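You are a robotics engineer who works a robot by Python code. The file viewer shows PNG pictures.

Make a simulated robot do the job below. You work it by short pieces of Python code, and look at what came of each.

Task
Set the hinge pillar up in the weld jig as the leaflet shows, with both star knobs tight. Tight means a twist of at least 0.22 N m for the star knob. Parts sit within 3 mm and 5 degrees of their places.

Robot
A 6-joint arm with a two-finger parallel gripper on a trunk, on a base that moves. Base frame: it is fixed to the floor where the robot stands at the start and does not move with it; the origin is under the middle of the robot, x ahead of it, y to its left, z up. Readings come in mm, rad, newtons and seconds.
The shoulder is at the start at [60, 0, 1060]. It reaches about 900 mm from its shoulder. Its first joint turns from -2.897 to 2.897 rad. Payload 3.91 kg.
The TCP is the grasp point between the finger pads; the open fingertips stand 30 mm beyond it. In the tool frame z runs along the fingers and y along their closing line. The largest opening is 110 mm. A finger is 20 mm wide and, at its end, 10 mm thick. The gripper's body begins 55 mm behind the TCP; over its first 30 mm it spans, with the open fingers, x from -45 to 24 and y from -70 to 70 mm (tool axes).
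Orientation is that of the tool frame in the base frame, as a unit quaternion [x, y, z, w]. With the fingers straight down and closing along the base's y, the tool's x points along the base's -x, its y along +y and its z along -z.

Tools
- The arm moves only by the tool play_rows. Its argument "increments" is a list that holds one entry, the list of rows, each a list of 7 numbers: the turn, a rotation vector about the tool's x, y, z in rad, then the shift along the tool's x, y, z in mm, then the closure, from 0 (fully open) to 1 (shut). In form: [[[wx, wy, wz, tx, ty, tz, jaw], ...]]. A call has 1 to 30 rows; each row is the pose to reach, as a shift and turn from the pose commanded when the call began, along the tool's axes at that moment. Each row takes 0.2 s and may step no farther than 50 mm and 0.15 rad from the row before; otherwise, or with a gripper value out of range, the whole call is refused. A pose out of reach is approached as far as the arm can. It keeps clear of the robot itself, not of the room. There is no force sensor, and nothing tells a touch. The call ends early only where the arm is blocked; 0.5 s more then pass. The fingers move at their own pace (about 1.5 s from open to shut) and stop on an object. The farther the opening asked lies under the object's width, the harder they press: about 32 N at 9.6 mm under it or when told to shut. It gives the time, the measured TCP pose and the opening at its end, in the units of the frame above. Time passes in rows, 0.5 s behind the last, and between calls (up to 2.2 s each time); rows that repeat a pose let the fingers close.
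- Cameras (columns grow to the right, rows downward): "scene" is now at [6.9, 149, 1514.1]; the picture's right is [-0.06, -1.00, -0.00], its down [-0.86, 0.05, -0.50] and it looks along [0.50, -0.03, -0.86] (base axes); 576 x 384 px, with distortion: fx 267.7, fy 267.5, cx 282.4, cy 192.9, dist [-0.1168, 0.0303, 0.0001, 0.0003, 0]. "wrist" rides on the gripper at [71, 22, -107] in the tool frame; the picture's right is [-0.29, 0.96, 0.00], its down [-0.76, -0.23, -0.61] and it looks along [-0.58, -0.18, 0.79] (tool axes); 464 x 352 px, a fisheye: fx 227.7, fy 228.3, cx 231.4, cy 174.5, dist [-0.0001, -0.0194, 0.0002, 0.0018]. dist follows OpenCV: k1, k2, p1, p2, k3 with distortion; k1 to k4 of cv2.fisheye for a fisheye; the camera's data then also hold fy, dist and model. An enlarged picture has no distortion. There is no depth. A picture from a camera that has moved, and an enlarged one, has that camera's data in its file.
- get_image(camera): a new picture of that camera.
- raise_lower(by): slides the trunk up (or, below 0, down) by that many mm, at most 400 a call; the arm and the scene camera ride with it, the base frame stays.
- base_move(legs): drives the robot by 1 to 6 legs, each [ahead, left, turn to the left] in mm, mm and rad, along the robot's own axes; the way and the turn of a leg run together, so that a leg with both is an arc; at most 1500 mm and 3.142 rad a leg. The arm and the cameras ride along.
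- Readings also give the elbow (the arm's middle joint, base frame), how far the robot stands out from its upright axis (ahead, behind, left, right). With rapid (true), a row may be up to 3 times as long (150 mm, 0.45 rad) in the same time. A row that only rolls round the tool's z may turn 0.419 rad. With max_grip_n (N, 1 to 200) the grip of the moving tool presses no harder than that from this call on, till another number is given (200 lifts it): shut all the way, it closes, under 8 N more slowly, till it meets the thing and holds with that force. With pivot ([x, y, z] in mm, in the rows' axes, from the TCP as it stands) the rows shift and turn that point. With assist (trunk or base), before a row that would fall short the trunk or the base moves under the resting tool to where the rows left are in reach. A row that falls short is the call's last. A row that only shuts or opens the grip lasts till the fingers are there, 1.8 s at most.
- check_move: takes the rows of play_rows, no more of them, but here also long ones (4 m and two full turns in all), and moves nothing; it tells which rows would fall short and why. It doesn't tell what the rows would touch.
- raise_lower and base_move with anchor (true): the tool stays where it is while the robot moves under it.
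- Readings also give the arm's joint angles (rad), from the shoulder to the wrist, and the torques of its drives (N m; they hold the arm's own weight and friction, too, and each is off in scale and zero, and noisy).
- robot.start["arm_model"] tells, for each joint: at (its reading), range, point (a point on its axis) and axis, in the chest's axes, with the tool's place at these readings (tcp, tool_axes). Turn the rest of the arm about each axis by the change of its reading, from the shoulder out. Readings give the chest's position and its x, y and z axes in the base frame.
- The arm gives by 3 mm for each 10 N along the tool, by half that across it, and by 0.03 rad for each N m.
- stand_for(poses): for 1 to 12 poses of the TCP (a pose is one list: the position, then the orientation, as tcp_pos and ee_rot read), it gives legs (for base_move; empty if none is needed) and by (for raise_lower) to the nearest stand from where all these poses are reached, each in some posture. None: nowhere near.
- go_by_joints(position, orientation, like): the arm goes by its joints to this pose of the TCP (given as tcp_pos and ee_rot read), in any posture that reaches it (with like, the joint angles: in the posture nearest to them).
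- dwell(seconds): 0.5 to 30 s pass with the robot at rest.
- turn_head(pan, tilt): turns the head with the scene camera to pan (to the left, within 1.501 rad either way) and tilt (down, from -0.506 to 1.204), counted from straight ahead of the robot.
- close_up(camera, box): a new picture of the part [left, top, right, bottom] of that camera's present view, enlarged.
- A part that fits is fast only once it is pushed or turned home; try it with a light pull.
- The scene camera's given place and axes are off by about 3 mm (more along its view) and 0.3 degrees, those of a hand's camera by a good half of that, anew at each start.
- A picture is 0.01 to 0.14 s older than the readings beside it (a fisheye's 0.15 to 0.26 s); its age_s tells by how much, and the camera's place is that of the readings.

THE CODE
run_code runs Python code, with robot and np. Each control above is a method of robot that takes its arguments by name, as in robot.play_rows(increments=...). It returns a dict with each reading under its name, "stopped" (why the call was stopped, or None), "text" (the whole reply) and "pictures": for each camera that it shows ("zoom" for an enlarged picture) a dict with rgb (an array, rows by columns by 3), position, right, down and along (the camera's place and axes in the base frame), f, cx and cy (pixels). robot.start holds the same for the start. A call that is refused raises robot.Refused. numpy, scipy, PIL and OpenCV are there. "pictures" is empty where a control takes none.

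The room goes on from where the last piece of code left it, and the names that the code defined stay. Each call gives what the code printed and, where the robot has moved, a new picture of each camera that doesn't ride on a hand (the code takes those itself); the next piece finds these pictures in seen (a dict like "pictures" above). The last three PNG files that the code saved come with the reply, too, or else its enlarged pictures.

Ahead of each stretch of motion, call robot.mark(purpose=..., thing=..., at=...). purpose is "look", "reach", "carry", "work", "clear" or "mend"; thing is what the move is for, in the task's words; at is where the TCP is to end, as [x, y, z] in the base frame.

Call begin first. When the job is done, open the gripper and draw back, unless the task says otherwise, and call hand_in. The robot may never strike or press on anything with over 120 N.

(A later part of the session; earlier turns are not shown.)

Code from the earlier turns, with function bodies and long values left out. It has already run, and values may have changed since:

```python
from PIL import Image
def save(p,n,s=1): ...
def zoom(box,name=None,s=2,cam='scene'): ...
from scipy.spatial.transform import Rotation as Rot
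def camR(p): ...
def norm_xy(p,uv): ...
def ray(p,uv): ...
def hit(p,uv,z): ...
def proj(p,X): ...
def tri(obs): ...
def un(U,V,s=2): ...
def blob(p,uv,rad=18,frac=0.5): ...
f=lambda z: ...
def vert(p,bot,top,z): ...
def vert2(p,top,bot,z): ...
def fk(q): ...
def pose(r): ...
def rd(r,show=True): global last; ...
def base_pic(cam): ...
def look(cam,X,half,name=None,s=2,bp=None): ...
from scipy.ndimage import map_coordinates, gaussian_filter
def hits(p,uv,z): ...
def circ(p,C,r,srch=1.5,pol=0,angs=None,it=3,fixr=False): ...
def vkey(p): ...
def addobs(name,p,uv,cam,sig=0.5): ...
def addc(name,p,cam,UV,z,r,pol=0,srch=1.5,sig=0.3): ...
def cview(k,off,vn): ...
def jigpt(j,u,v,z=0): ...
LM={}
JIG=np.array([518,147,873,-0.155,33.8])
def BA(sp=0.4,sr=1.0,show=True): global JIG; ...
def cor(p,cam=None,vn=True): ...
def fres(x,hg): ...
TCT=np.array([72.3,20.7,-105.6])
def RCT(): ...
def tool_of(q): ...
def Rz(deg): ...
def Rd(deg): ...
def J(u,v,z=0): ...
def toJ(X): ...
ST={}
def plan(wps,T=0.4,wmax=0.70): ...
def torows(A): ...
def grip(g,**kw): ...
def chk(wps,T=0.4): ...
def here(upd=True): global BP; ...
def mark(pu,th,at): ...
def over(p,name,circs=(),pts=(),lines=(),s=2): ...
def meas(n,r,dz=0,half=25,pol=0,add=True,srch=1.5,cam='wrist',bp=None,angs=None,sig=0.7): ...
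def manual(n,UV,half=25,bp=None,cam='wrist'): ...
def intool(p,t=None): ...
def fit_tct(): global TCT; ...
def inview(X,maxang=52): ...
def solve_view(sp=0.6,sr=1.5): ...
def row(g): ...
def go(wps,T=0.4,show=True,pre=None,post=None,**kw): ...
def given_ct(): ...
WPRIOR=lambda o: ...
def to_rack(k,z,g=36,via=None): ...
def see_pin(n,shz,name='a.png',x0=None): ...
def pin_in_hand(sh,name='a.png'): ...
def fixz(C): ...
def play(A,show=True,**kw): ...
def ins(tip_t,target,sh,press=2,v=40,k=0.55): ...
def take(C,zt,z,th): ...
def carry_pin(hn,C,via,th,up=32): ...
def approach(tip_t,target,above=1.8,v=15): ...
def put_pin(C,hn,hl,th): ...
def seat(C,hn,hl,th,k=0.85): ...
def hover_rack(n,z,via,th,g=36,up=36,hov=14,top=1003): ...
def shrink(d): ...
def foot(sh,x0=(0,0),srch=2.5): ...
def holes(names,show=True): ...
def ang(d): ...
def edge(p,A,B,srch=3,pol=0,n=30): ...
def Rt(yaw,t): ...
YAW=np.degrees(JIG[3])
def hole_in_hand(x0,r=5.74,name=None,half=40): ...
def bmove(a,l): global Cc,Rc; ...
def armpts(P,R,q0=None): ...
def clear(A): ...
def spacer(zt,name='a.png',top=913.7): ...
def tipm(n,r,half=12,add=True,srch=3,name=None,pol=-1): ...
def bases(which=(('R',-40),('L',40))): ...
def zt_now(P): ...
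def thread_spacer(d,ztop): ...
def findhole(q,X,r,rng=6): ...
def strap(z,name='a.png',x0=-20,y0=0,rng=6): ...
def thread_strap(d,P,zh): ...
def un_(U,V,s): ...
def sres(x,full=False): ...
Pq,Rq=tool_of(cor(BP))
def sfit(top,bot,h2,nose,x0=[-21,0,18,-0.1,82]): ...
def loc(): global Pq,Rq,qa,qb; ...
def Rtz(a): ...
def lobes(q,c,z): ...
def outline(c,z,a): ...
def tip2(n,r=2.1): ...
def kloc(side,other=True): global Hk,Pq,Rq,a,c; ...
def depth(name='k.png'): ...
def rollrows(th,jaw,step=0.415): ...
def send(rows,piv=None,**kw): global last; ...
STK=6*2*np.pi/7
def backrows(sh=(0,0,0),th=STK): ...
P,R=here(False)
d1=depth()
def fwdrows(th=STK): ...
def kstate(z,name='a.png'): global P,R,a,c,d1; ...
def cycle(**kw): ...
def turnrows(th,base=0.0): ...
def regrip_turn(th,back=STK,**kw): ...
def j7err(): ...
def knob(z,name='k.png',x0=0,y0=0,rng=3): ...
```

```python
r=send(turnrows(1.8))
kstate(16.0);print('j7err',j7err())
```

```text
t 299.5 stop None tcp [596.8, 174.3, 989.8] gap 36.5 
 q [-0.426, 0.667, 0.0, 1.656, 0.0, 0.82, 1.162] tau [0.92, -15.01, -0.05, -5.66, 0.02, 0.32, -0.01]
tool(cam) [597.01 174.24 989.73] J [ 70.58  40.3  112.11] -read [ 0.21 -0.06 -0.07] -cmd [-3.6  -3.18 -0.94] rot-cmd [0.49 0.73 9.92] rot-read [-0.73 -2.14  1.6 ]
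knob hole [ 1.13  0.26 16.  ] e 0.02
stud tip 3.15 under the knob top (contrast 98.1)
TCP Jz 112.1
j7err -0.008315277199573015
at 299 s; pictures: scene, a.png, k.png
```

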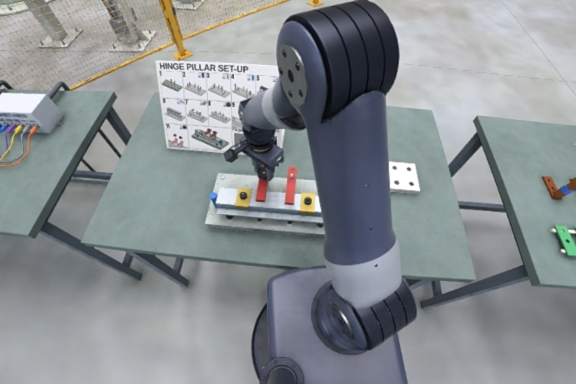

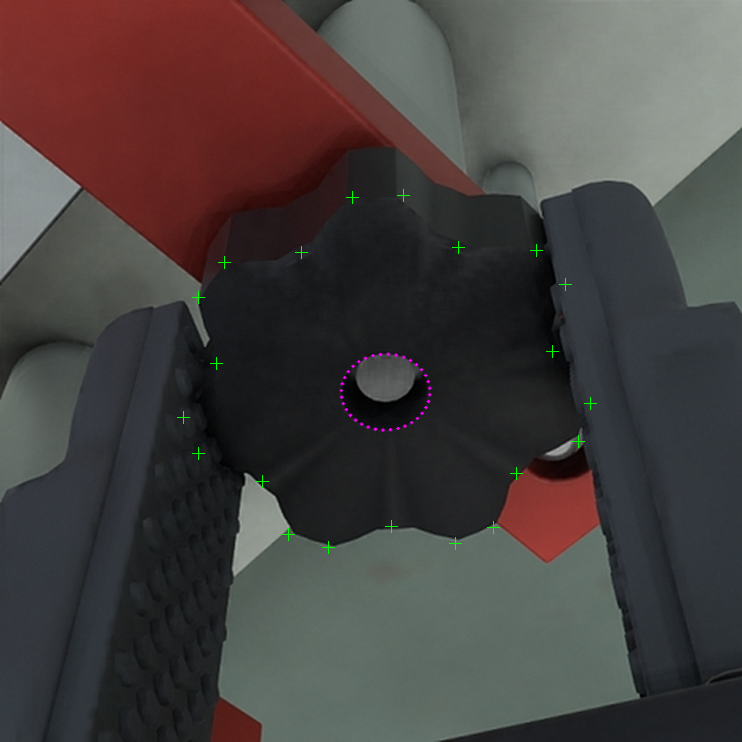

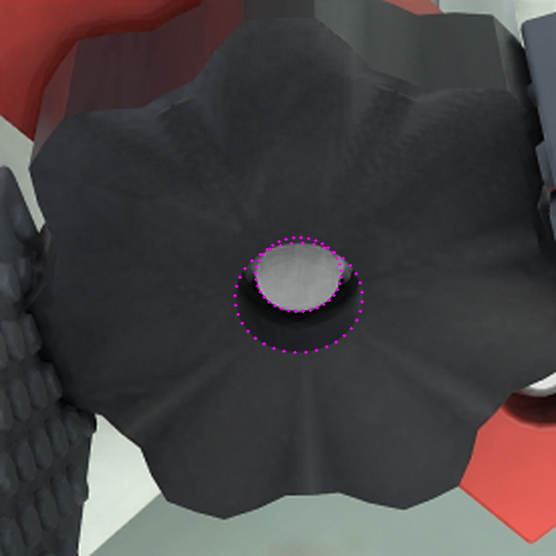

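```python
r=send(turnrows(0.35))
kstate(16.0);print('j7err',j7err())
```

```text
t 300.3 stop None tcp [596.5, 174.7, 989.7] gap 36.8 
 q [-0.428, 0.667, 0.0, 1.656, 0.0, 0.819, 1.51] tau [2.01, -13.64, 0.05, -5.54, 0.19, 0.32, 0.22]
tool(cam) [595.94 173.77 989.78] J [ 69.6   39.67 112.16] -read [-0.56 -0.93  0.08] -cmd [-4.67 -3.65 -0.89] rot-cmd [-1.45 -0.16 12.1 ] rot-read [-3.65 -0.14 -2.36]
knob hole [ 0.77  0.35 16.  ] e 0.02
stud tip 3.10 under the knob top (contrast 75.9)
TCP Jz 112.1
j7err -0.014462102652834458
at 300 s; pictures: scene, a.png, k.png
```

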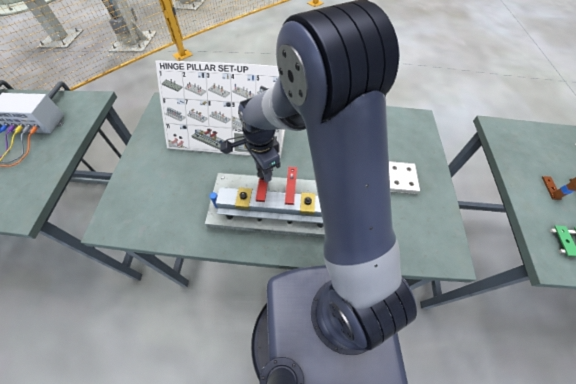

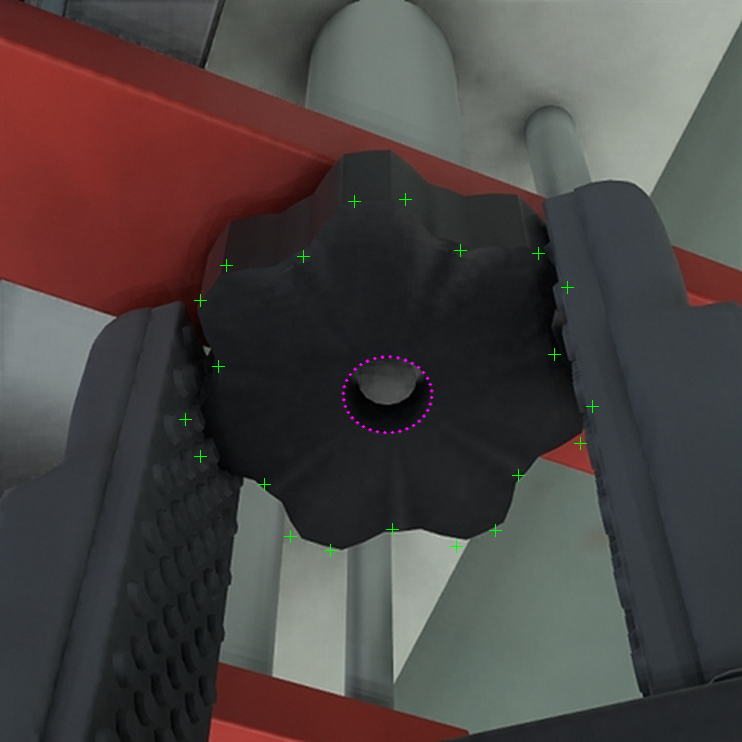

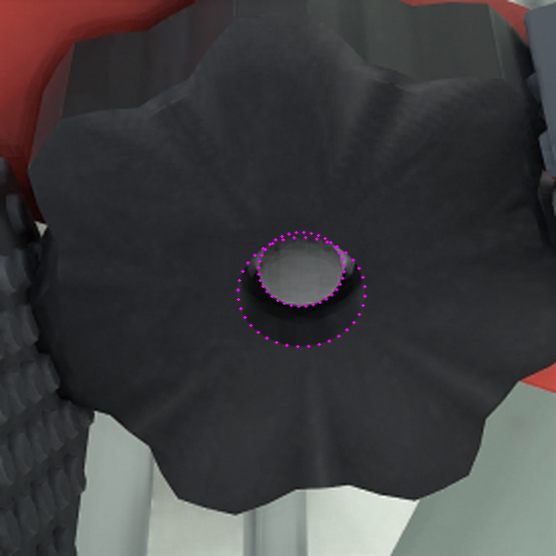

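```python
r=send(turnrows(0.15))
kstate(16.0);print('j7err',j7err())
ps=base_pic('scene');qs=look('scene',LM['studL']+[-20,-30,0],30,'c.png',s=1.3,bp=ps)
```

```text
t 300.9 stop None tcp [596.4, 174.7, 990.9] gap 37.1 
 q [-0.429, 0.665, 0.0, 1.656, 0.0, 0.819, 1.656] tau [1.23, -14.66, -0.02, -5.68, -0.01, 0.37, 0.12]
tool(cam) [595.99 175.89 989.95] J [ 69.32  41.77 112.33] -read [-0.41  1.19 -0.95] -cmd [-4.62 -1.53 -0.73] rot-cmd [-1.16  0.5  17.93] rot-read [-1.65 -0.52 -2.24]
knob hole [ 2.21  0.98 16.  ] e 0.11
stud tip 3.10 under the knob top (contrast 1.8)
TCP Jz 112.9
j7err -0.02017227584582756
at 301 s; pictures: scene, a.png, k.png, c.png
```

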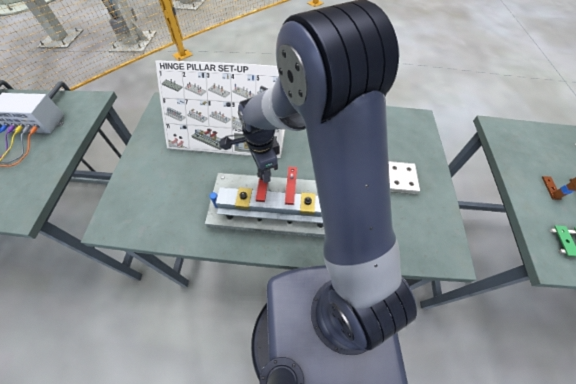

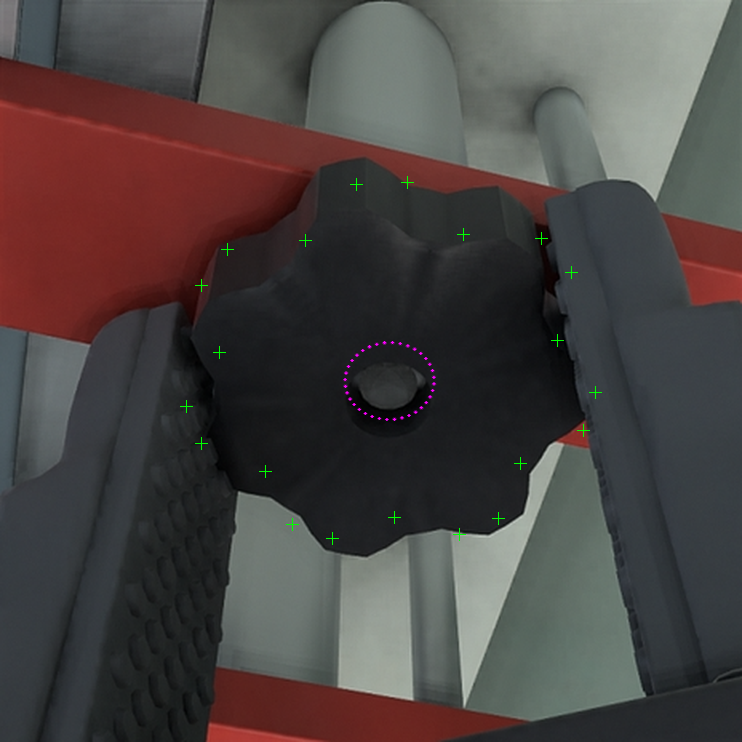

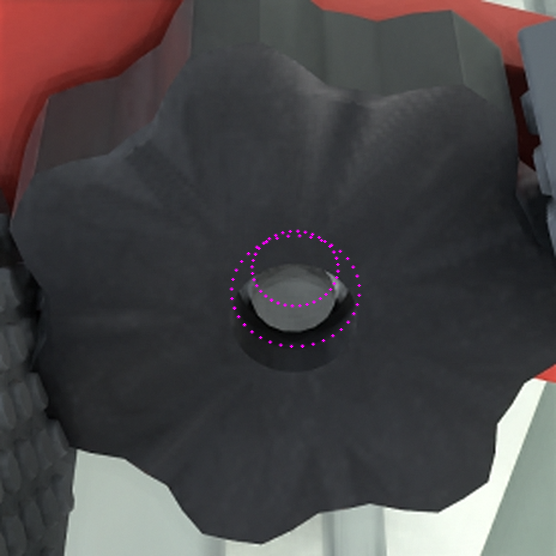

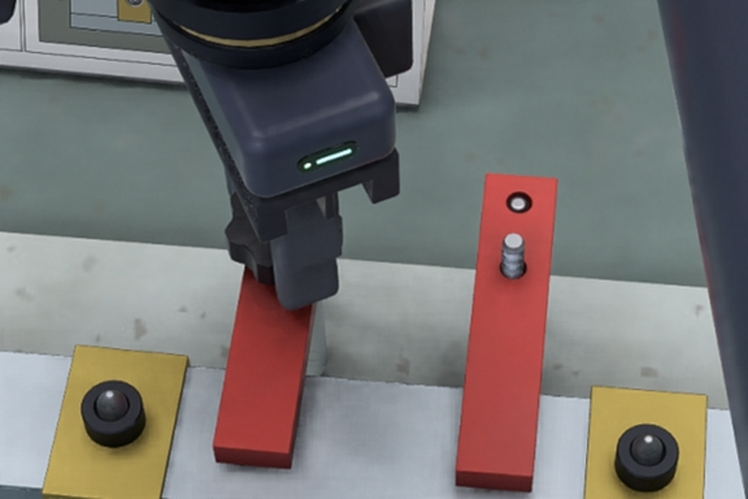

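```python
r=send([[0,0,0,0,0,0,1.0]]+[[0,0,x,0,0,0,1.0] for x in (0.07,0.16,0.25)],max_grip_n=200)
kstate(16.0);print('j7err',j7err())
```

```text
t 302.1 stop None tcp [596.7, 174.5, 990.9] gap 35.9 
 q [-0.429, 0.665, 0.0, 1.656, 0.0, 0.819, 1.899] tau [1.09, -14.85, 0.06, -5.47, 0.22, 0.32, 0.33]
tool(cam) [596.03 173.98 989.46] J [ 69.66  39.89 111.85] -read [-0.67 -0.52 -1.44] -cmd [-4.58 -3.44 -1.21] rot-cmd [-0.81 -2.27 25.85] rot-read [-2.61 -4.77  0.75]
knob hole [ 2.35  0.77 16.  ] e 0.09
stud tip 0.50 under the knob top (contrast 4.9)
TCP Jz 112.7
j7err -0.025099175759374055
at 302 s; pictures: scene, a.png, k.png
```

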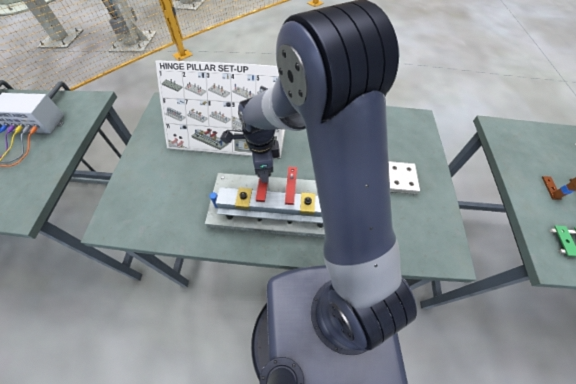

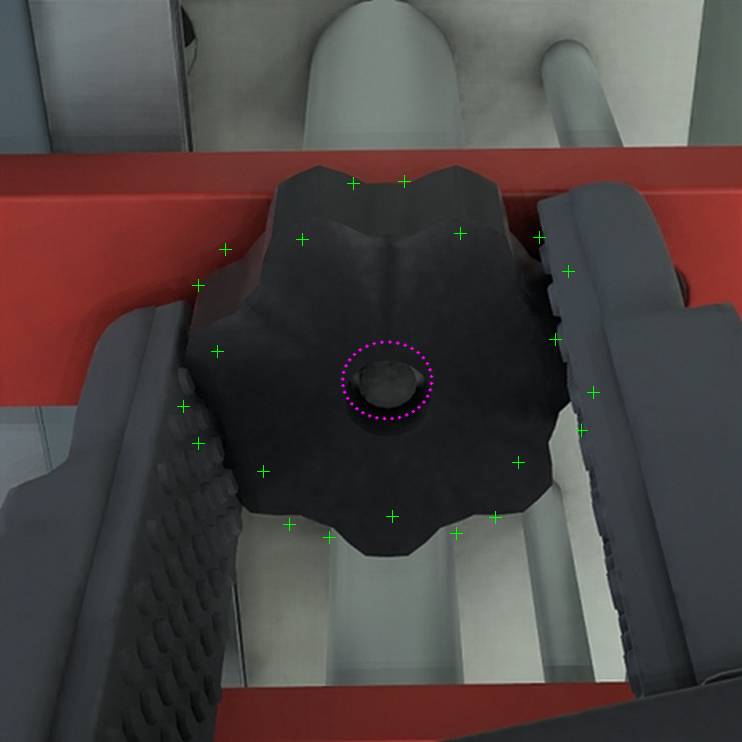

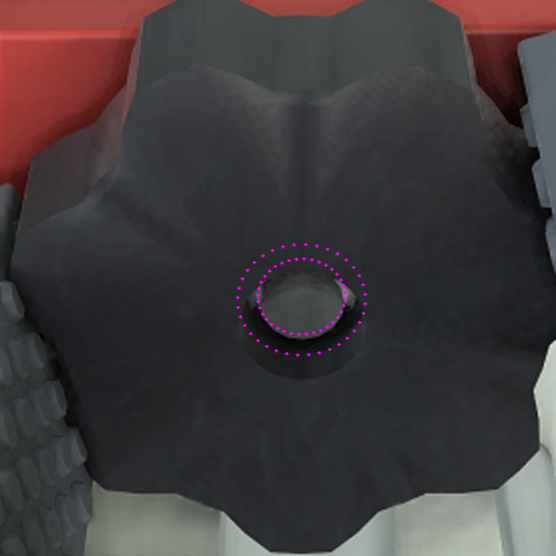

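```python
K1=LM['kn1'].copy()
ST['bp']=np.array([-4.0,-2.3,-0.8]);ST['bR']=Rot.from_rotvec([0.002,0.001,0.007]).as_matrix()
print(ang(-ST['R'][:,0]))
g0=ST['gap'];ST['gap']=54.
w=[dict(d=[0,0,45],v=90,R=Rd(-66)),dict(p=[530,40,1036],R=Rd(0),g=62),dict(p=[K1[0]+5,K1[1]+5,1005],R=Rd(66)),dict(p=[K1[0],K1[1],908],R=Rd(88),v=130)]
clear(plan(w));chk(w);ST['gap']=g0
```

```text
-86.00860751027558
rows 25 arm axis to leaflet 249, hand to leaflet 153, min elbow 1.62 end q [ 0.41  0.67  0.    2.2  -0.01  0.27 -1.94]
25 every row is in reach
at 302 s; pictures: scene
```

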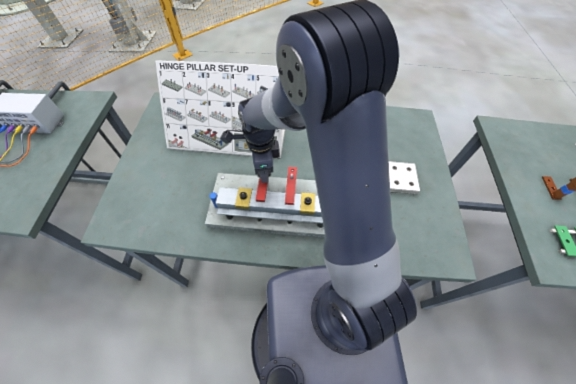

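```python
mark('clear','star knob',P+[0,0,45])
grip(54.)
mark('reach','star knob',[K1[0],K1[1],908])
go(w)
P,R=here(False);print(zt_now(P))
Image.fromarray(BP['rgb']).resize((928,704),Image.LANCZOS).save('w.png')
zk=zt_now(P)-868.9
c,a,r_=knob(zk,None,rng=6)
q=intool(look('wrist',P+R@c,50,bp=BP));a=lobes(q,c,zk);print(a);over(q,'k.png',[(c,4.37)],pts=outline(c,zk,a),s=1.6)
```

```text
t 302.6 stop None tcp [596.2, 173.4, 989.4] [0.679, 0.734, 0.0, 0.001] gap 54.1 
 q [-0.428, 0.665, 0.0, 1.658, -0.002, 0.819, 1.915] tau [0.85, -15.21, -0.03, -6.5, -0.12, -0.08, -0.16] chest [146.2, 0.3, 1142.3]
t 308.7 stop None tcp [449.3, -111.0, 907.4] [-0.694, 0.72, 0.0, -0.001] gap 62.1 
 q [0.421, 0.681, 0.0, 2.192, -0.002, 0.271, -1.958] tau [0.5, -11.21, -0.07, -2.69, -0.08, -0.12, -0.16] chest [147.1, -1.2, 1141.4]
tool(cam) [ 449.54 -111.63  906.51] J [ -30.73 -265.     28.89] -read [ 0.24 -0.63 -0.89] -cmd [-1.84 -3.96 -2.29] rot-cmd [2.84 3.77 5.04] rot-read [ 2.22  1.33 -0.1 ]
906.7990936416858
knob hole [-0.89  1.55 37.9 ] e 0.01
34.0
at 309 s; pictures: scene, w.png, k.png
```

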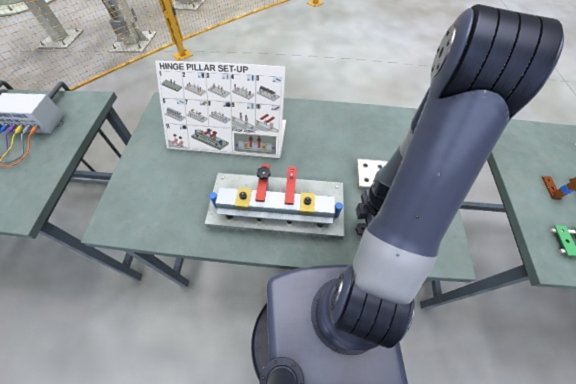

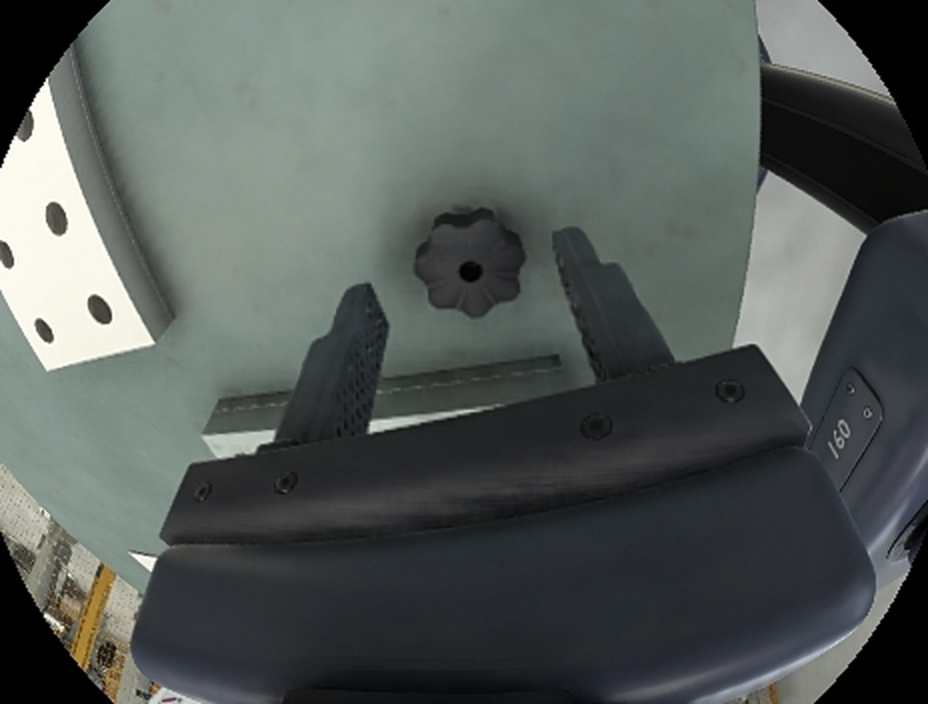

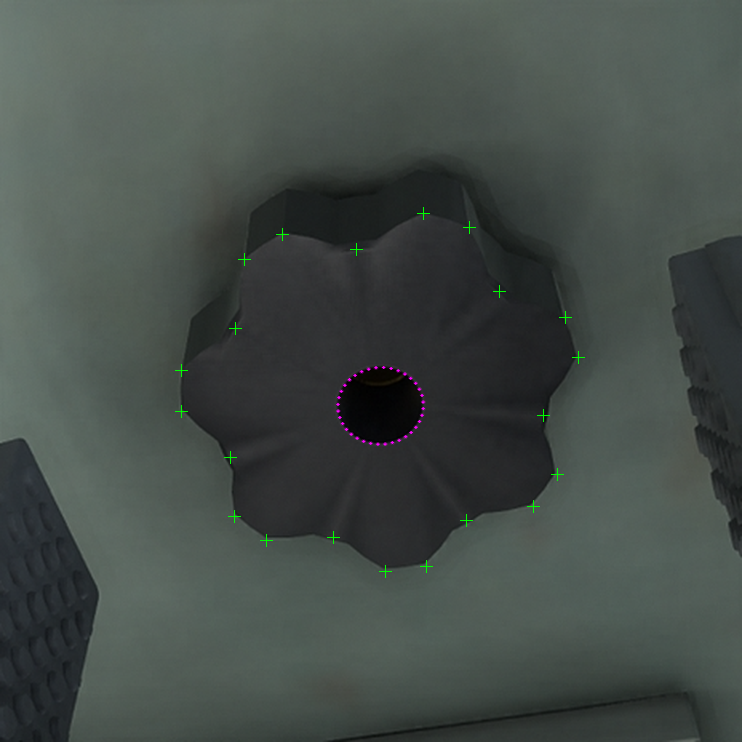

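```python
d=R@[c[0],c[1],0];z0=zt_now(P)
mark('reach','star knob',[P[0]+d[0],P[1]+d[1],884])
go([dict(d=[d[0],d[1],884.0-z0],R=ST['bR']@ST['R']@Rtz(np.radians(-4.6)),v=55,g=52)],T=0.3,post=0)
P,R=here(False);print(zt_now(P))
c,a,r=knob(zt_now(P)-868.9)
qh=intool(look('wrist',P+R@c,15,bp=BP));C,rr,e=circ(qh,c,4.37,0.5,1);print(C,rr,e,'z by r',TCT[2]+(c[2]-TCT[2])*4.375/rr)
qs=look('scene',J(50,0,80),30,'c.png',s=1.3)
```

```text
t 310.7 stop None tcp [448.1, -110.1, 883.4] [0.725, -0.689, 0.002, 0.0] gap 36.8 
 q [0.421, 0.766, 0.0, 2.189, -0.002, 0.183, -2.044] tau [1.06, -12.7, 0.06, -1.53, -0.03, -0.01, -0.22] chest [147.2, -1.2, 1141.4]
tool(cam) [ 447.47 -109.95  884.  ] J [ -33.03 -263.66    6.38] -read [-0.63  0.15  0.6 ] -cmd [-2.4  -3.23 -2.  ] rot-cmd [ 1.32 -0.66 10.82] rot-read [ 2.09  1.23 -1.71]
883.8343531416982
knob hole [ 0.08  0.14 14.93] e 0.01
[ 0.07  0.13 14.93] 4.359501667224675 0.007241718416724829 z by r 15.36516015122757
at 311 s; pictures: scene, k.png, c.png
```

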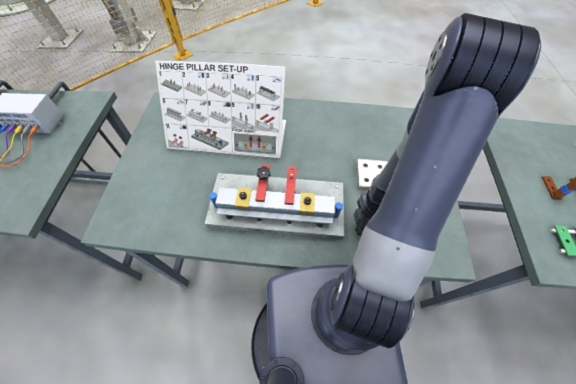

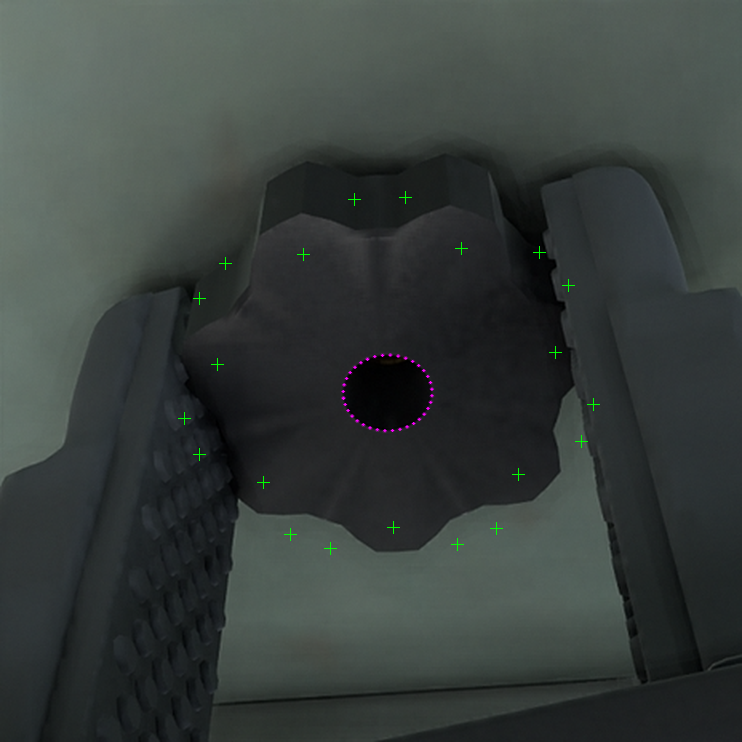

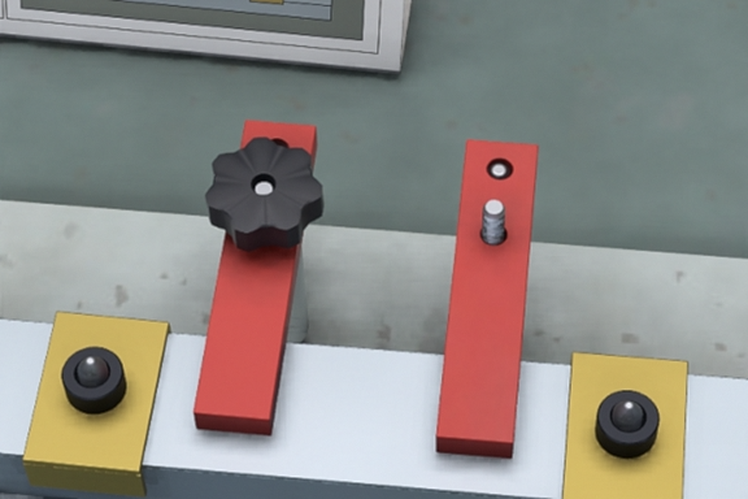

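```python
ck=np.array([0.2,0.15,15.2]);LM['knL']=LM['studL']+[0,0,3.15]
ST['bp']=np.array([-3.9,-2.9,-1.2]);ST['bR']=Rot.from_rotvec([0.004,0.0,0.008]).as_matrix()
YK=168.
T=LM['studR']-Rd(YK)@[ck[0],ck[1],0];T[2]=JIG[2]+91.5+5+34.5
w=[dict(d=[0,0,115],v=170,R=Rd(104)),dict(p=[500,-20,1032],R=Rd(132)),dict(p=[T[0],T[1],1030],R=Rd(YK)),dict(p=T,v=70)]
clear(plan(w))
mark('carry','star knob',T)
go(w)
P,R=here(False);print(zt_now(P))
Image.fromarray(BP['rgb']).resize((928,704),Image.LANCZOS).save('w.png')
c,a,r=knob(15.2,x0=0.2)
qs=look('scene',LM['studR']+[0,20,5],22,'c.png',s=1.4)
```

```text
rows 15 arm axis to leaflet 260, hand to leaflet 192, min elbow 1.76 end q [-0.26  0.56  0.    1.77 -0.01  0.82 -2.66]
t 314.1 stop None tcp [585.1, 96.1, 1009.3] [0.994, -0.106, 0.001, -0.002] gap 36.8 
 q [-0.257, 0.553, 0.0, 1.777, 0.0, 0.81, -2.679] tau [0.95, -13.78, -0.01, -6.21, -0.19, -0.14, -0.13] chest [147.7, -0.0, 1142.5]
tool(cam) [ 584.06   96.69 1009.14] J [ 69.83 -38.32 131.52] -read [-1.04  0.59 -0.16] -cmd [-3.68 -1.62 -0.68] rot-cmd [ 3.33 -0.92  5.23] rot-read [-4.43  1.5   0.26]
1009.1977428013879
knob hole [-0.09  0.09 15.2 ] e 0.01
at 314 s; pictures: scene, w.png, k.png, c.png
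```

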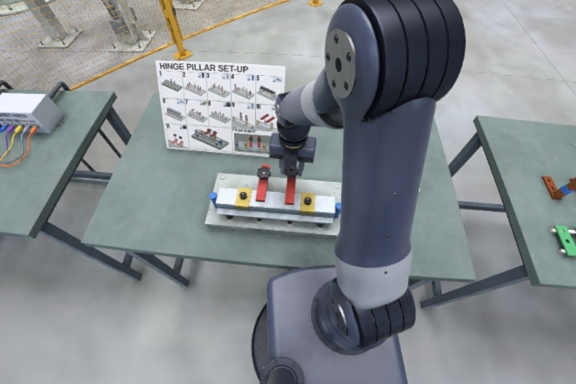

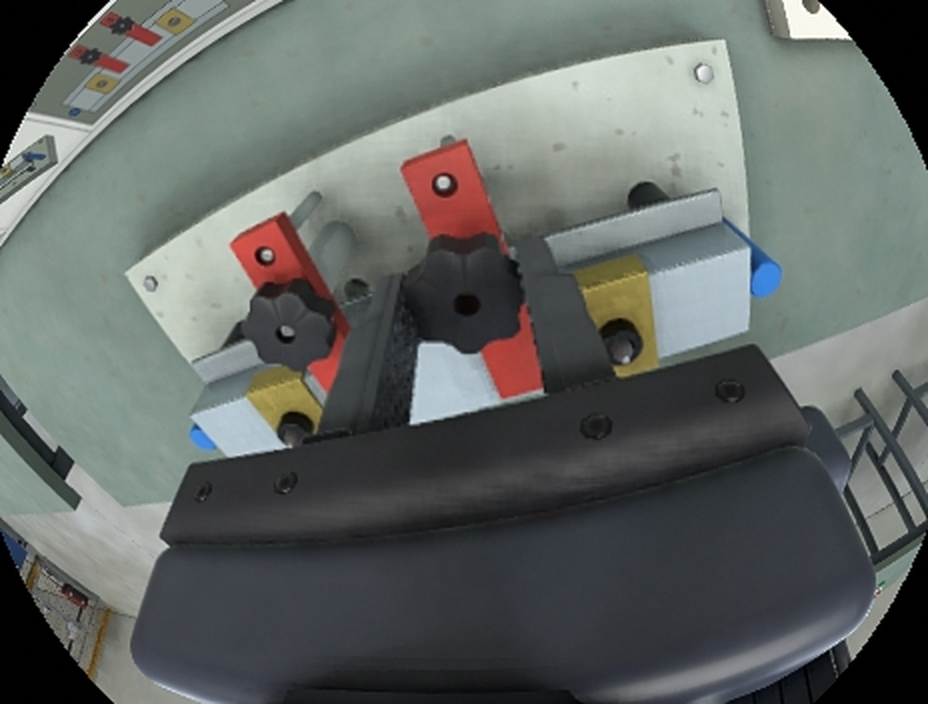

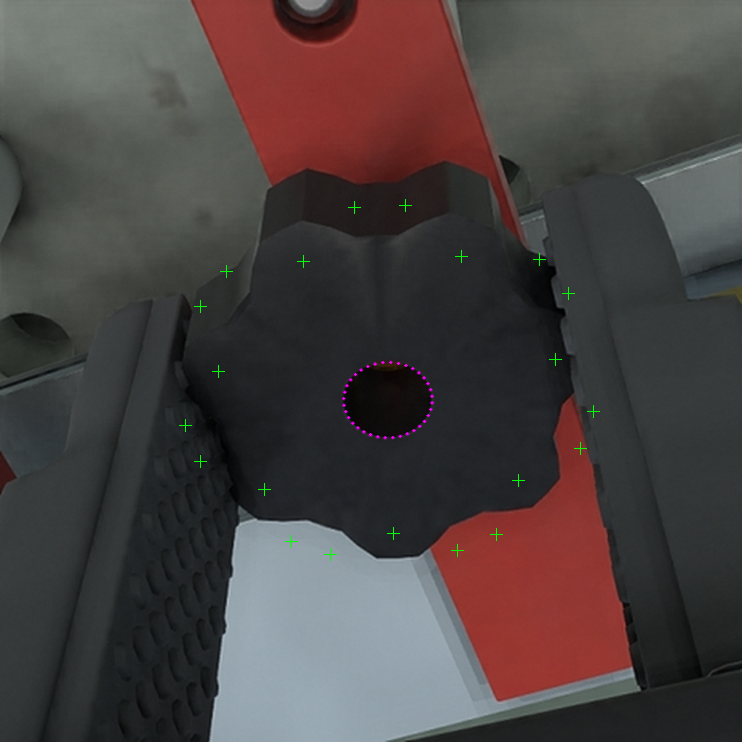

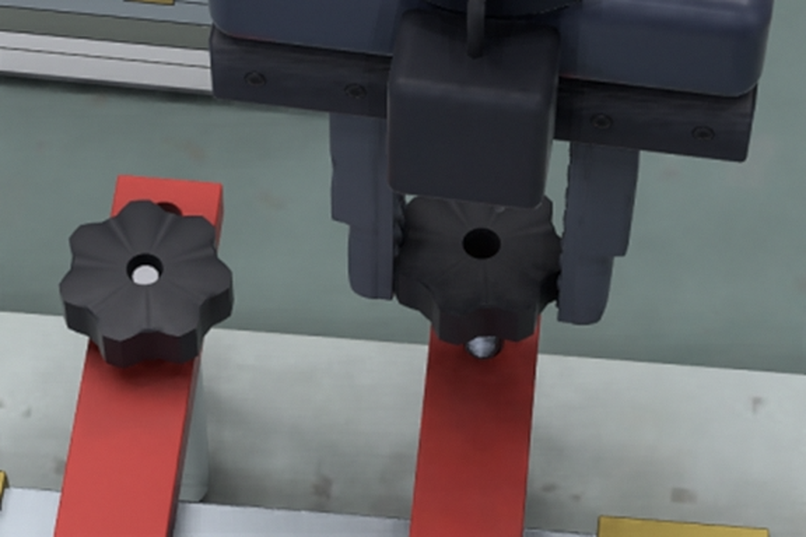

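```python
def studtip(cam,bp):
    p=look(cam,LM['studL'],8,bp=bp);q=cor(p,cam,vn=False)
    a0=ang(LM['studL']-q['position'])
    C=findhole(dict(q,rgb=255-q['rgb']),LM['studL'],2.9,3)
    C,rr,e=circ(q,C,2.98,0.7,-1,angs=a0+np.arange(-95,96,5),fixr=True)
    print(cam,'studL err J',toJ(C)-toJ(LM['studL']),'e %.2f'%e);return p,q,C
def klocR():
    global Pq,Rq,Hk,c,a
    p,q,C=studtip('wrist',BP);addobs('studL',p,proj(q,C)[0],'wrist',1.5);over(q,'a.png',[(C,2.98)],s=1)
    for n in('pinR','pinL'):
        p=look('wrist',LM[n],8,bp=BP);q=cor(p,vn=False)
        C=findhole(dict(q,rgb=255-q['rgb'][...,1:]),LM[n],2.4,3);C,rr,e=circ(q,C,2.4,0.5,-1)
        print(n,toJ(C)-toJ(LM[n]),'r %.2f e %.2f'%(rr,e))
        if e<0.12:addobs(n,p,proj(q,C)[0],'wrist',3.0)
    solve_view(sp=1.0);Pq,Rq=tool_of(cor(BP))
    c,a,r=knob(ck[2],None,x0=ck[0],y0=ck[1]);Hk=Pq+Rq@c;S=LM['studR']
    print('wrist: hole top',toJ(Hk),'bottom',toJ(Pq+Rq@(c+[0,0,19.3])),'stud',toJ(S),'tilt',Rq[:2,2])
    ps=base_pic('scene');qs=cor(look('scene',Hk,8,None,bp=ps),'scene')
    C,rr,e=circ(qs,findhole(qs,Hk,4.36,3),4.36,0.8,1)
    p,q,C2=studtip('scene',ps);Cc_=C-(C2-LM['studL'])
    print('scene: hole',toJ(C),'corrected',toJ(Cc_),'r %.2f e %.2f'%(rr,e))
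    over(qs,'b.png',[(C,rr),(S-[0,0,16]+(C2-LM['studL']),4)],s=1.4)
klocR()
```

```text
wrist studL err J [-0.32  0.12  0.  ] e 0.01
pinR [0.5  0.05 0.  ] r 2.65 e 0.02
pinL [ 0.91 -0.26  0.  ] r 2.31 e 0.09
view [-0.25  0.28 -0.5  -0.22  0.27 -0.89] rms 1.48 3
knob hole [-0.09  0.09 15.2 ] e 0.01
wrist: hole top [ 69.45 -38.14 115.83] bottom [ 69.46 -38.16  96.53] stud [ 70.   -39.78  91.94] tilt [ 0. -0.]
scene studL err J [ 0.25 -0.15  0.  ] e 0.02
scene: hole [ 69.57 -38.92 115.83] corrected [ 69.32 -38.77 115.83] r 4.34 e 0.03
at 314 s; pictures: a.png, b.png
```

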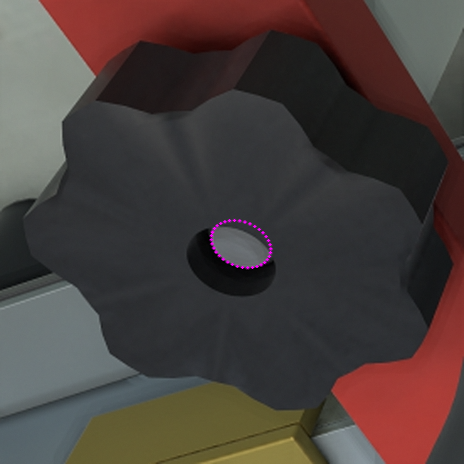

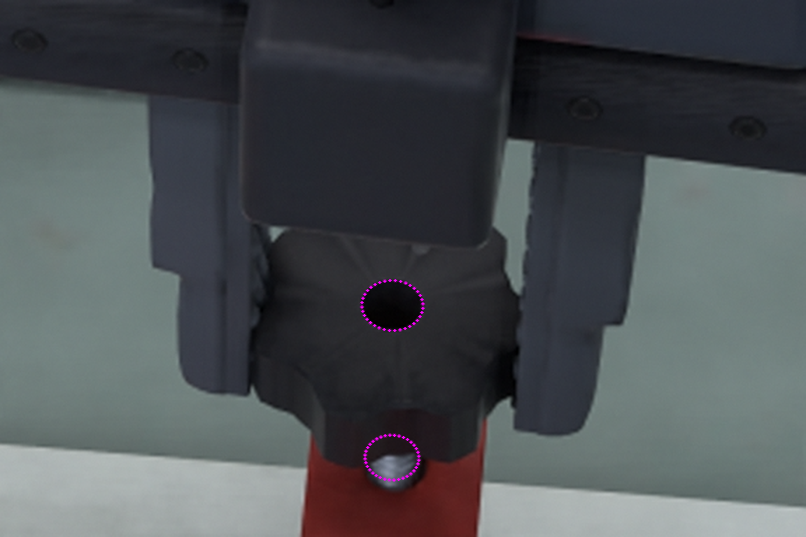

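```python
mark('carry','star knob',[LM['studR'][0],LM['studR'][1],992])
go([dict(d=Rz(YAW)@[0.3,-1.1,-3.2],v=10)],T=0.3)
P,R=here(False);print(zt_now(P));klocR()
```

```text
t 315.2 stop None tcp [584.1, 94.4, 1005.8] [0.994, -0.106, 0.001, -0.001] gap 36.8 
 q [-0.253, 0.56, 0.0, 1.782, 0.0, 0.798, -2.681] tau [0.69, -13.18, -0.12, -6.26, -0.1, -0.15, -0.16] chest [147.7, -0.0, 1142.5]
tool(cam) [ 584.14   94.06 1005.95] J [ 70.31 -40.91 128.33] -read [ 0.04 -0.34  0.15] -cmd [-3.73 -3.12 -0.67] rot-cmd [ 4.31 -1.27  4.21] rot-read [-1.46  0.94 -0.75]
1005.6934266147183
wrist studL err J [-0.3   0.17  0.  ] e 0.02
pinR [ 1.1  -0.93  0.  ] r 2.28 e 0.08
pinL [ 0.8  -0.27  0.  ] r 2.67 e 0.05
view [-0.72  1.21 -1.55 -0.23  0.27 -1.06] rms 1.38 3
knob hole [-0.1   0.09 15.2 ] e 0.01
wrist: hole top [ 69.32 -39.86 111.59] bottom [ 69.33 -39.86  92.29] stud [ 70.   -39.78  91.94] tilt [0. 0.]
scene studL err J [ 0.25 -0.15  0.  ] e 0.02
scene: hole [ 69.57 -40.5  111.59] corrected [ 69.32 -40.34 111.59] r 4.34 e 0.02
at 315 s; pictures: scene, a.png, b.png
```

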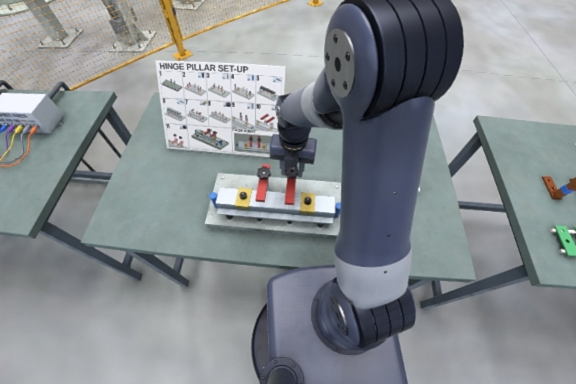

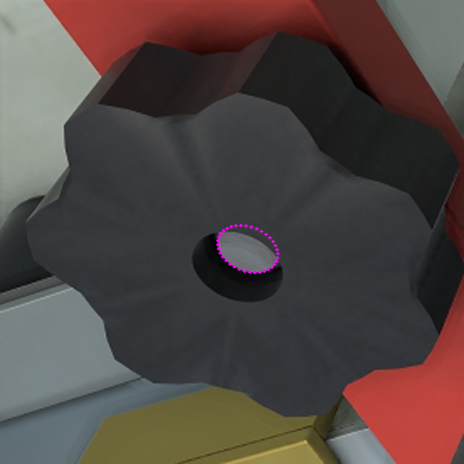

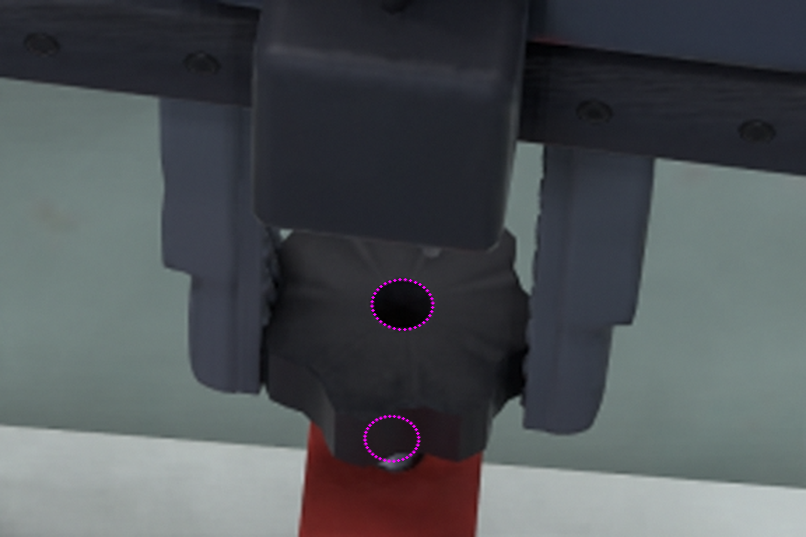

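```python
z0=zt_now(P);t0=last['joint torques'][1]
go([dict(d=Rz(YAW)@[0.5,0.2,-6.5],v=14)],T=0.3)
P,R=here(False);z1=zt_now(P);print('down',z0-z1,'dtau',last['joint torques'][1]-t0)
assert z0-z1>4.8 and last['joint torques'][1]-t0<2
go([dict(d=[0,0,-9.0],v=18)],T=0.3)
kstate(15.2)
```

```text
t 316.1 stop None tcp [584.3, 93.2, 998.3] [0.994, -0.106, 0.001, -0.002] gap 36.8 
 q [-0.25, 0.576, 0.0, 1.782, 0.003, 0.78, -2.686] tau [1.71, -13.25, -0.06, -6.61, -0.34, -0.12, -0.17] chest [147.7, 0.1, 1142.5]
tool(cam) [584.75  94.05 999.23] J [ 70.92 -40.82 121.61] -read [0.45 0.85 0.93] -cmd [-3.64 -3.24 -0.89] rot-cmd [ 4.61 -0.2   3.25] rot-read [-3.16  2.23 -1.71]
down 6.811070107187106 dtau -0.07000000000000028
t 317.1 stop None tcp [585.5, 94.7, 993.6] [0.994, -0.106, 0.002, -0.002] gap 36.8 
 q [-0.251, 0.59, 0.0, 1.785, 0.003, 0.763, -2.684] tau [1.09, -7.97, 0.01, -3.0, -0.31, -0.05, -0.14] chest [147.2, -0.1, 1142.8]
tool(cam) [584.16  94.88 993.48] J [ 70.21 -40.09 115.87] -read [-1.34  0.18 -0.12] -cmd [-4.23 -2.41  2.37] rot-cmd [ 7.41 -2.5   4.38] rot-read [-0.13  1.92 -0.58]
knob hole [-0.06  0.1  15.2 ] e 0.01
stud tip 8.20 under the knob top (contrast 23.2)
TCP Jz 115.8
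at 317 s; pictures: scene, a.png, k.png
```

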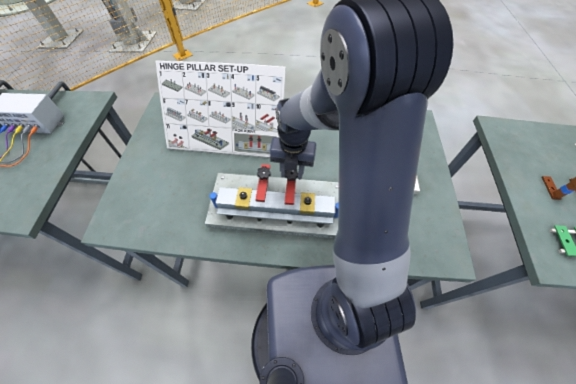

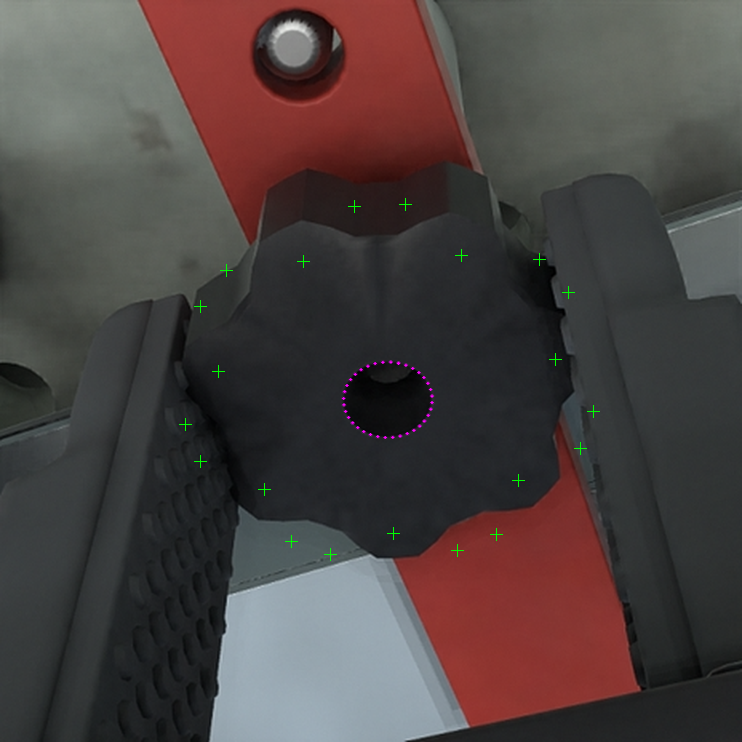

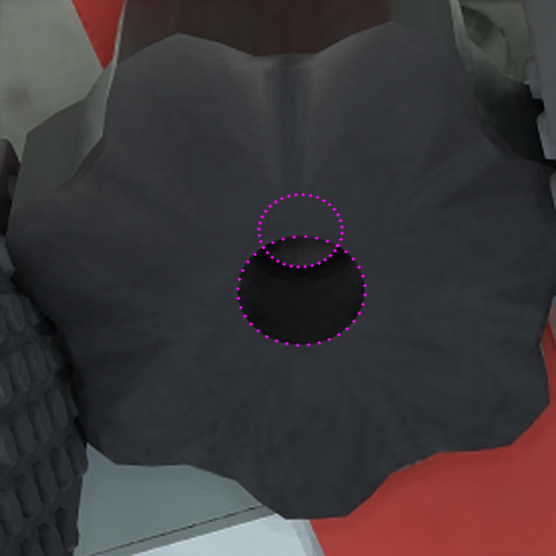

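```python
mark('work','star knob',P-[0,0,3])
r=send([[0,0,float(x),0,0,0,1.0] for x in fwdrows()])
kstate(15.2,None);assert 6.7<d1<7.6
for i,(zz,dd) in enumerate(((14.0,6.1),(15.0,5.05),(16.0,4.0))):
    assert abs(last['joint torques'][6]+0.16)<0.15 and last['stopped'] is None
    r=cycle();kstate(zz);assert abs(d1-dd)<0.5
```

```text
t 320.3 stop None tcp [584.3, 94.9, 992.4] gap 36.8 
 q [-0.251, 0.592, 0.0, 1.785, 0.005, 0.763, 2.691] tau [2.08, -9.92, -0.25, -3.07, -0.54, 0.35, -0.19]
tool(cam) [583.91  95.8  992.12] J [ 69.82 -39.22 114.51] -read [-0.39  0.9  -0.28] -cmd [-4.48 -1.49  1.01] rot-cmd [ 5.94 -0.6  11.77] rot-read [0.59 3.17 0.36]
knob hole [-0.1   0.09 15.2 ] e 0.01
stud tip 7.20 under the knob top (contrast 31.6)
TCP Jz 114.6
t 327.8 stop None tcp [584.3, 96.4, 987.5] gap 36.8 
 q [-0.253, 0.6, 0.0, 1.785, 0.003, 0.754, 2.7] tau [3.29, -13.4, -0.11, -5.26, -0.91, 0.5, -0.16]
tool(cam) [584.2   95.41 987.93] J [ 70.17 -39.57 110.31] -read [-0.1  -0.99  0.43] -cmd [-4.19 -1.89 -3.19] rot-cmd [3.94 1.59 5.64] rot-read [-1.95  0.93  0.57]
knob hole [-1.96 -0.2  14.  ] e 0.02
stud tip 6.25 under the knob top (contrast 32.5)
TCP Jz 110.6
t 335.2 stop None tcp [583.9, 96.2, 987.4] gap 35.7 
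 q [-0.255, 0.6, 0.0, 1.787, 0.0, 0.75, 2.705] tau [2.77, -15.13, 0.0, -7.66, -0.67, -0.09, -0.18]
tool(cam) [584.37  96.01 988.31] J [ 70.24 -38.94 110.69] -read [ 0.47 -0.19  0.91] -cmd [-4.02 -1.28 -2.81] rot-cmd [ 2.14 -2.37  7.18] rot-read [-0.64  0.18  2.09]
knob hole [-1.56 -0.21 15.  ] e 0.02
stud tip 5.10 under the knob top (contrast 34.7)
TCP Jz 110.5
t 342.8 stop None tcp [584.1, 96.3, 987.2] gap 36.6 
 q [-0.253, 0.6, 0.0, 1.789, 0.003, 0.749, 2.702] tau [2.28, -14.68, -0.22, -5.62, -0.39, 0.27, -0.15]
tool(cam) [583.7   96.21 987.79] J [ 69.55 -38.84 110.17] -read [-0.4  -0.09  0.59] -cmd [-4.69 -1.08 -3.33] rot-cmd [ 5.32 -1.44  4.78] rot-read [-1.24 -0.22  1.58]
knob hole [-1.84 -0.24 16.  ] e 0.02
stud tip 4.05 under the knob top (contrast 41.8)
TCP Jz 110.1
at 343 s; pictures: scene, a.png, k.png
```

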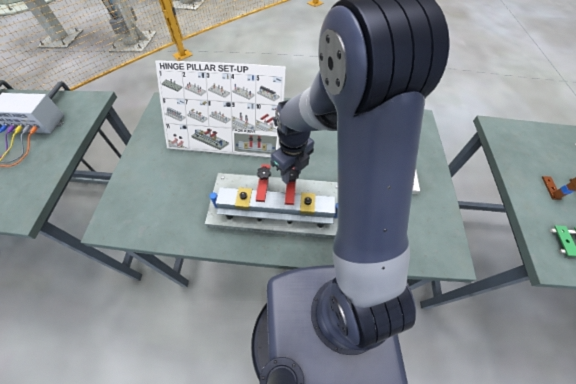

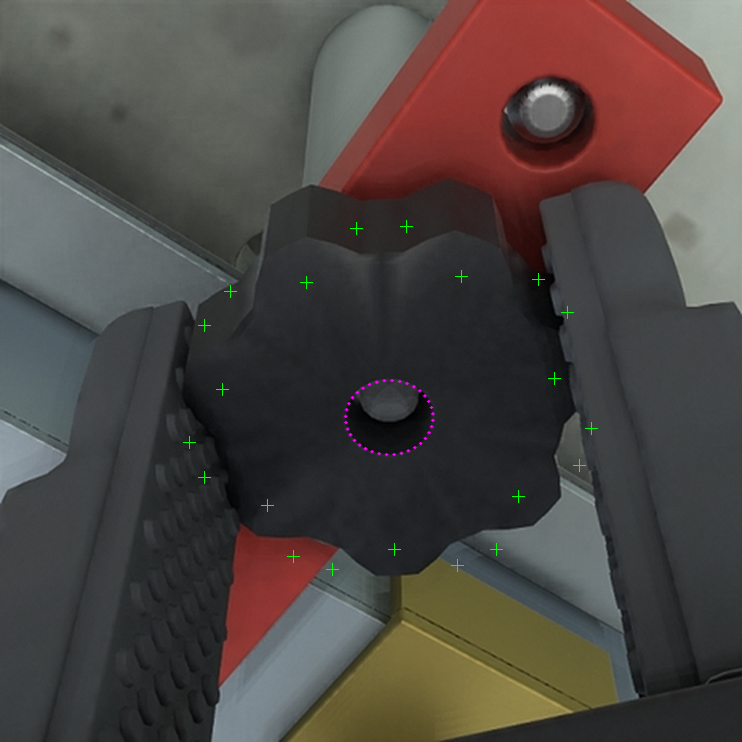

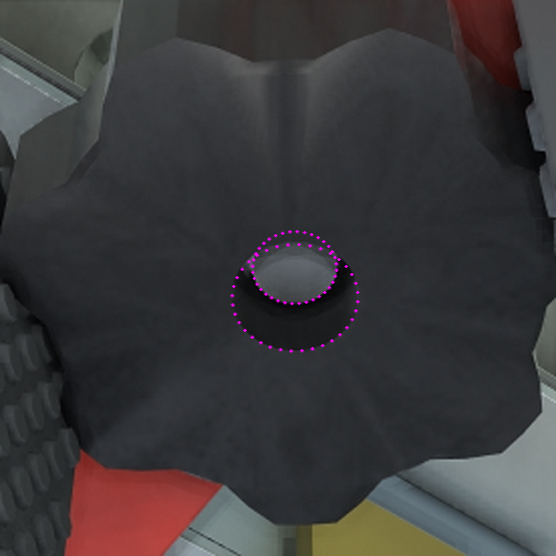

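```python
r=regrip_turn(4.3)
kstate(16.0);print('j7err',j7err())
```

```text
t 349.9 stop None tcp [584.2, 93.5, 989.4] gap 36.5 
 q [-0.253, 0.602, 0.0, 1.782, -0.005, 0.761, 1.611] tau [0.74, -14.97, -0.03, -7.06, 0.25, -0.61, 0.17]
tool(cam) [583.88  94.51 988.83] J [ 69.98 -40.5  111.21] -read [-0.32  1.01 -0.57] -cmd [-4.51 -2.78 -2.29] rot-cmd [-1.19  3.52 16.67] rot-read [-0.55 -0.3   1.87]
knob hole [ 1.53 -0.13 16.  ] e 0.02
stud tip 3.20 under the knob top (contrast 61.2)
TCP Jz 111.5
j7err -0.014811915315224617
at 350 s; pictures: scene, a.png, k.png
```

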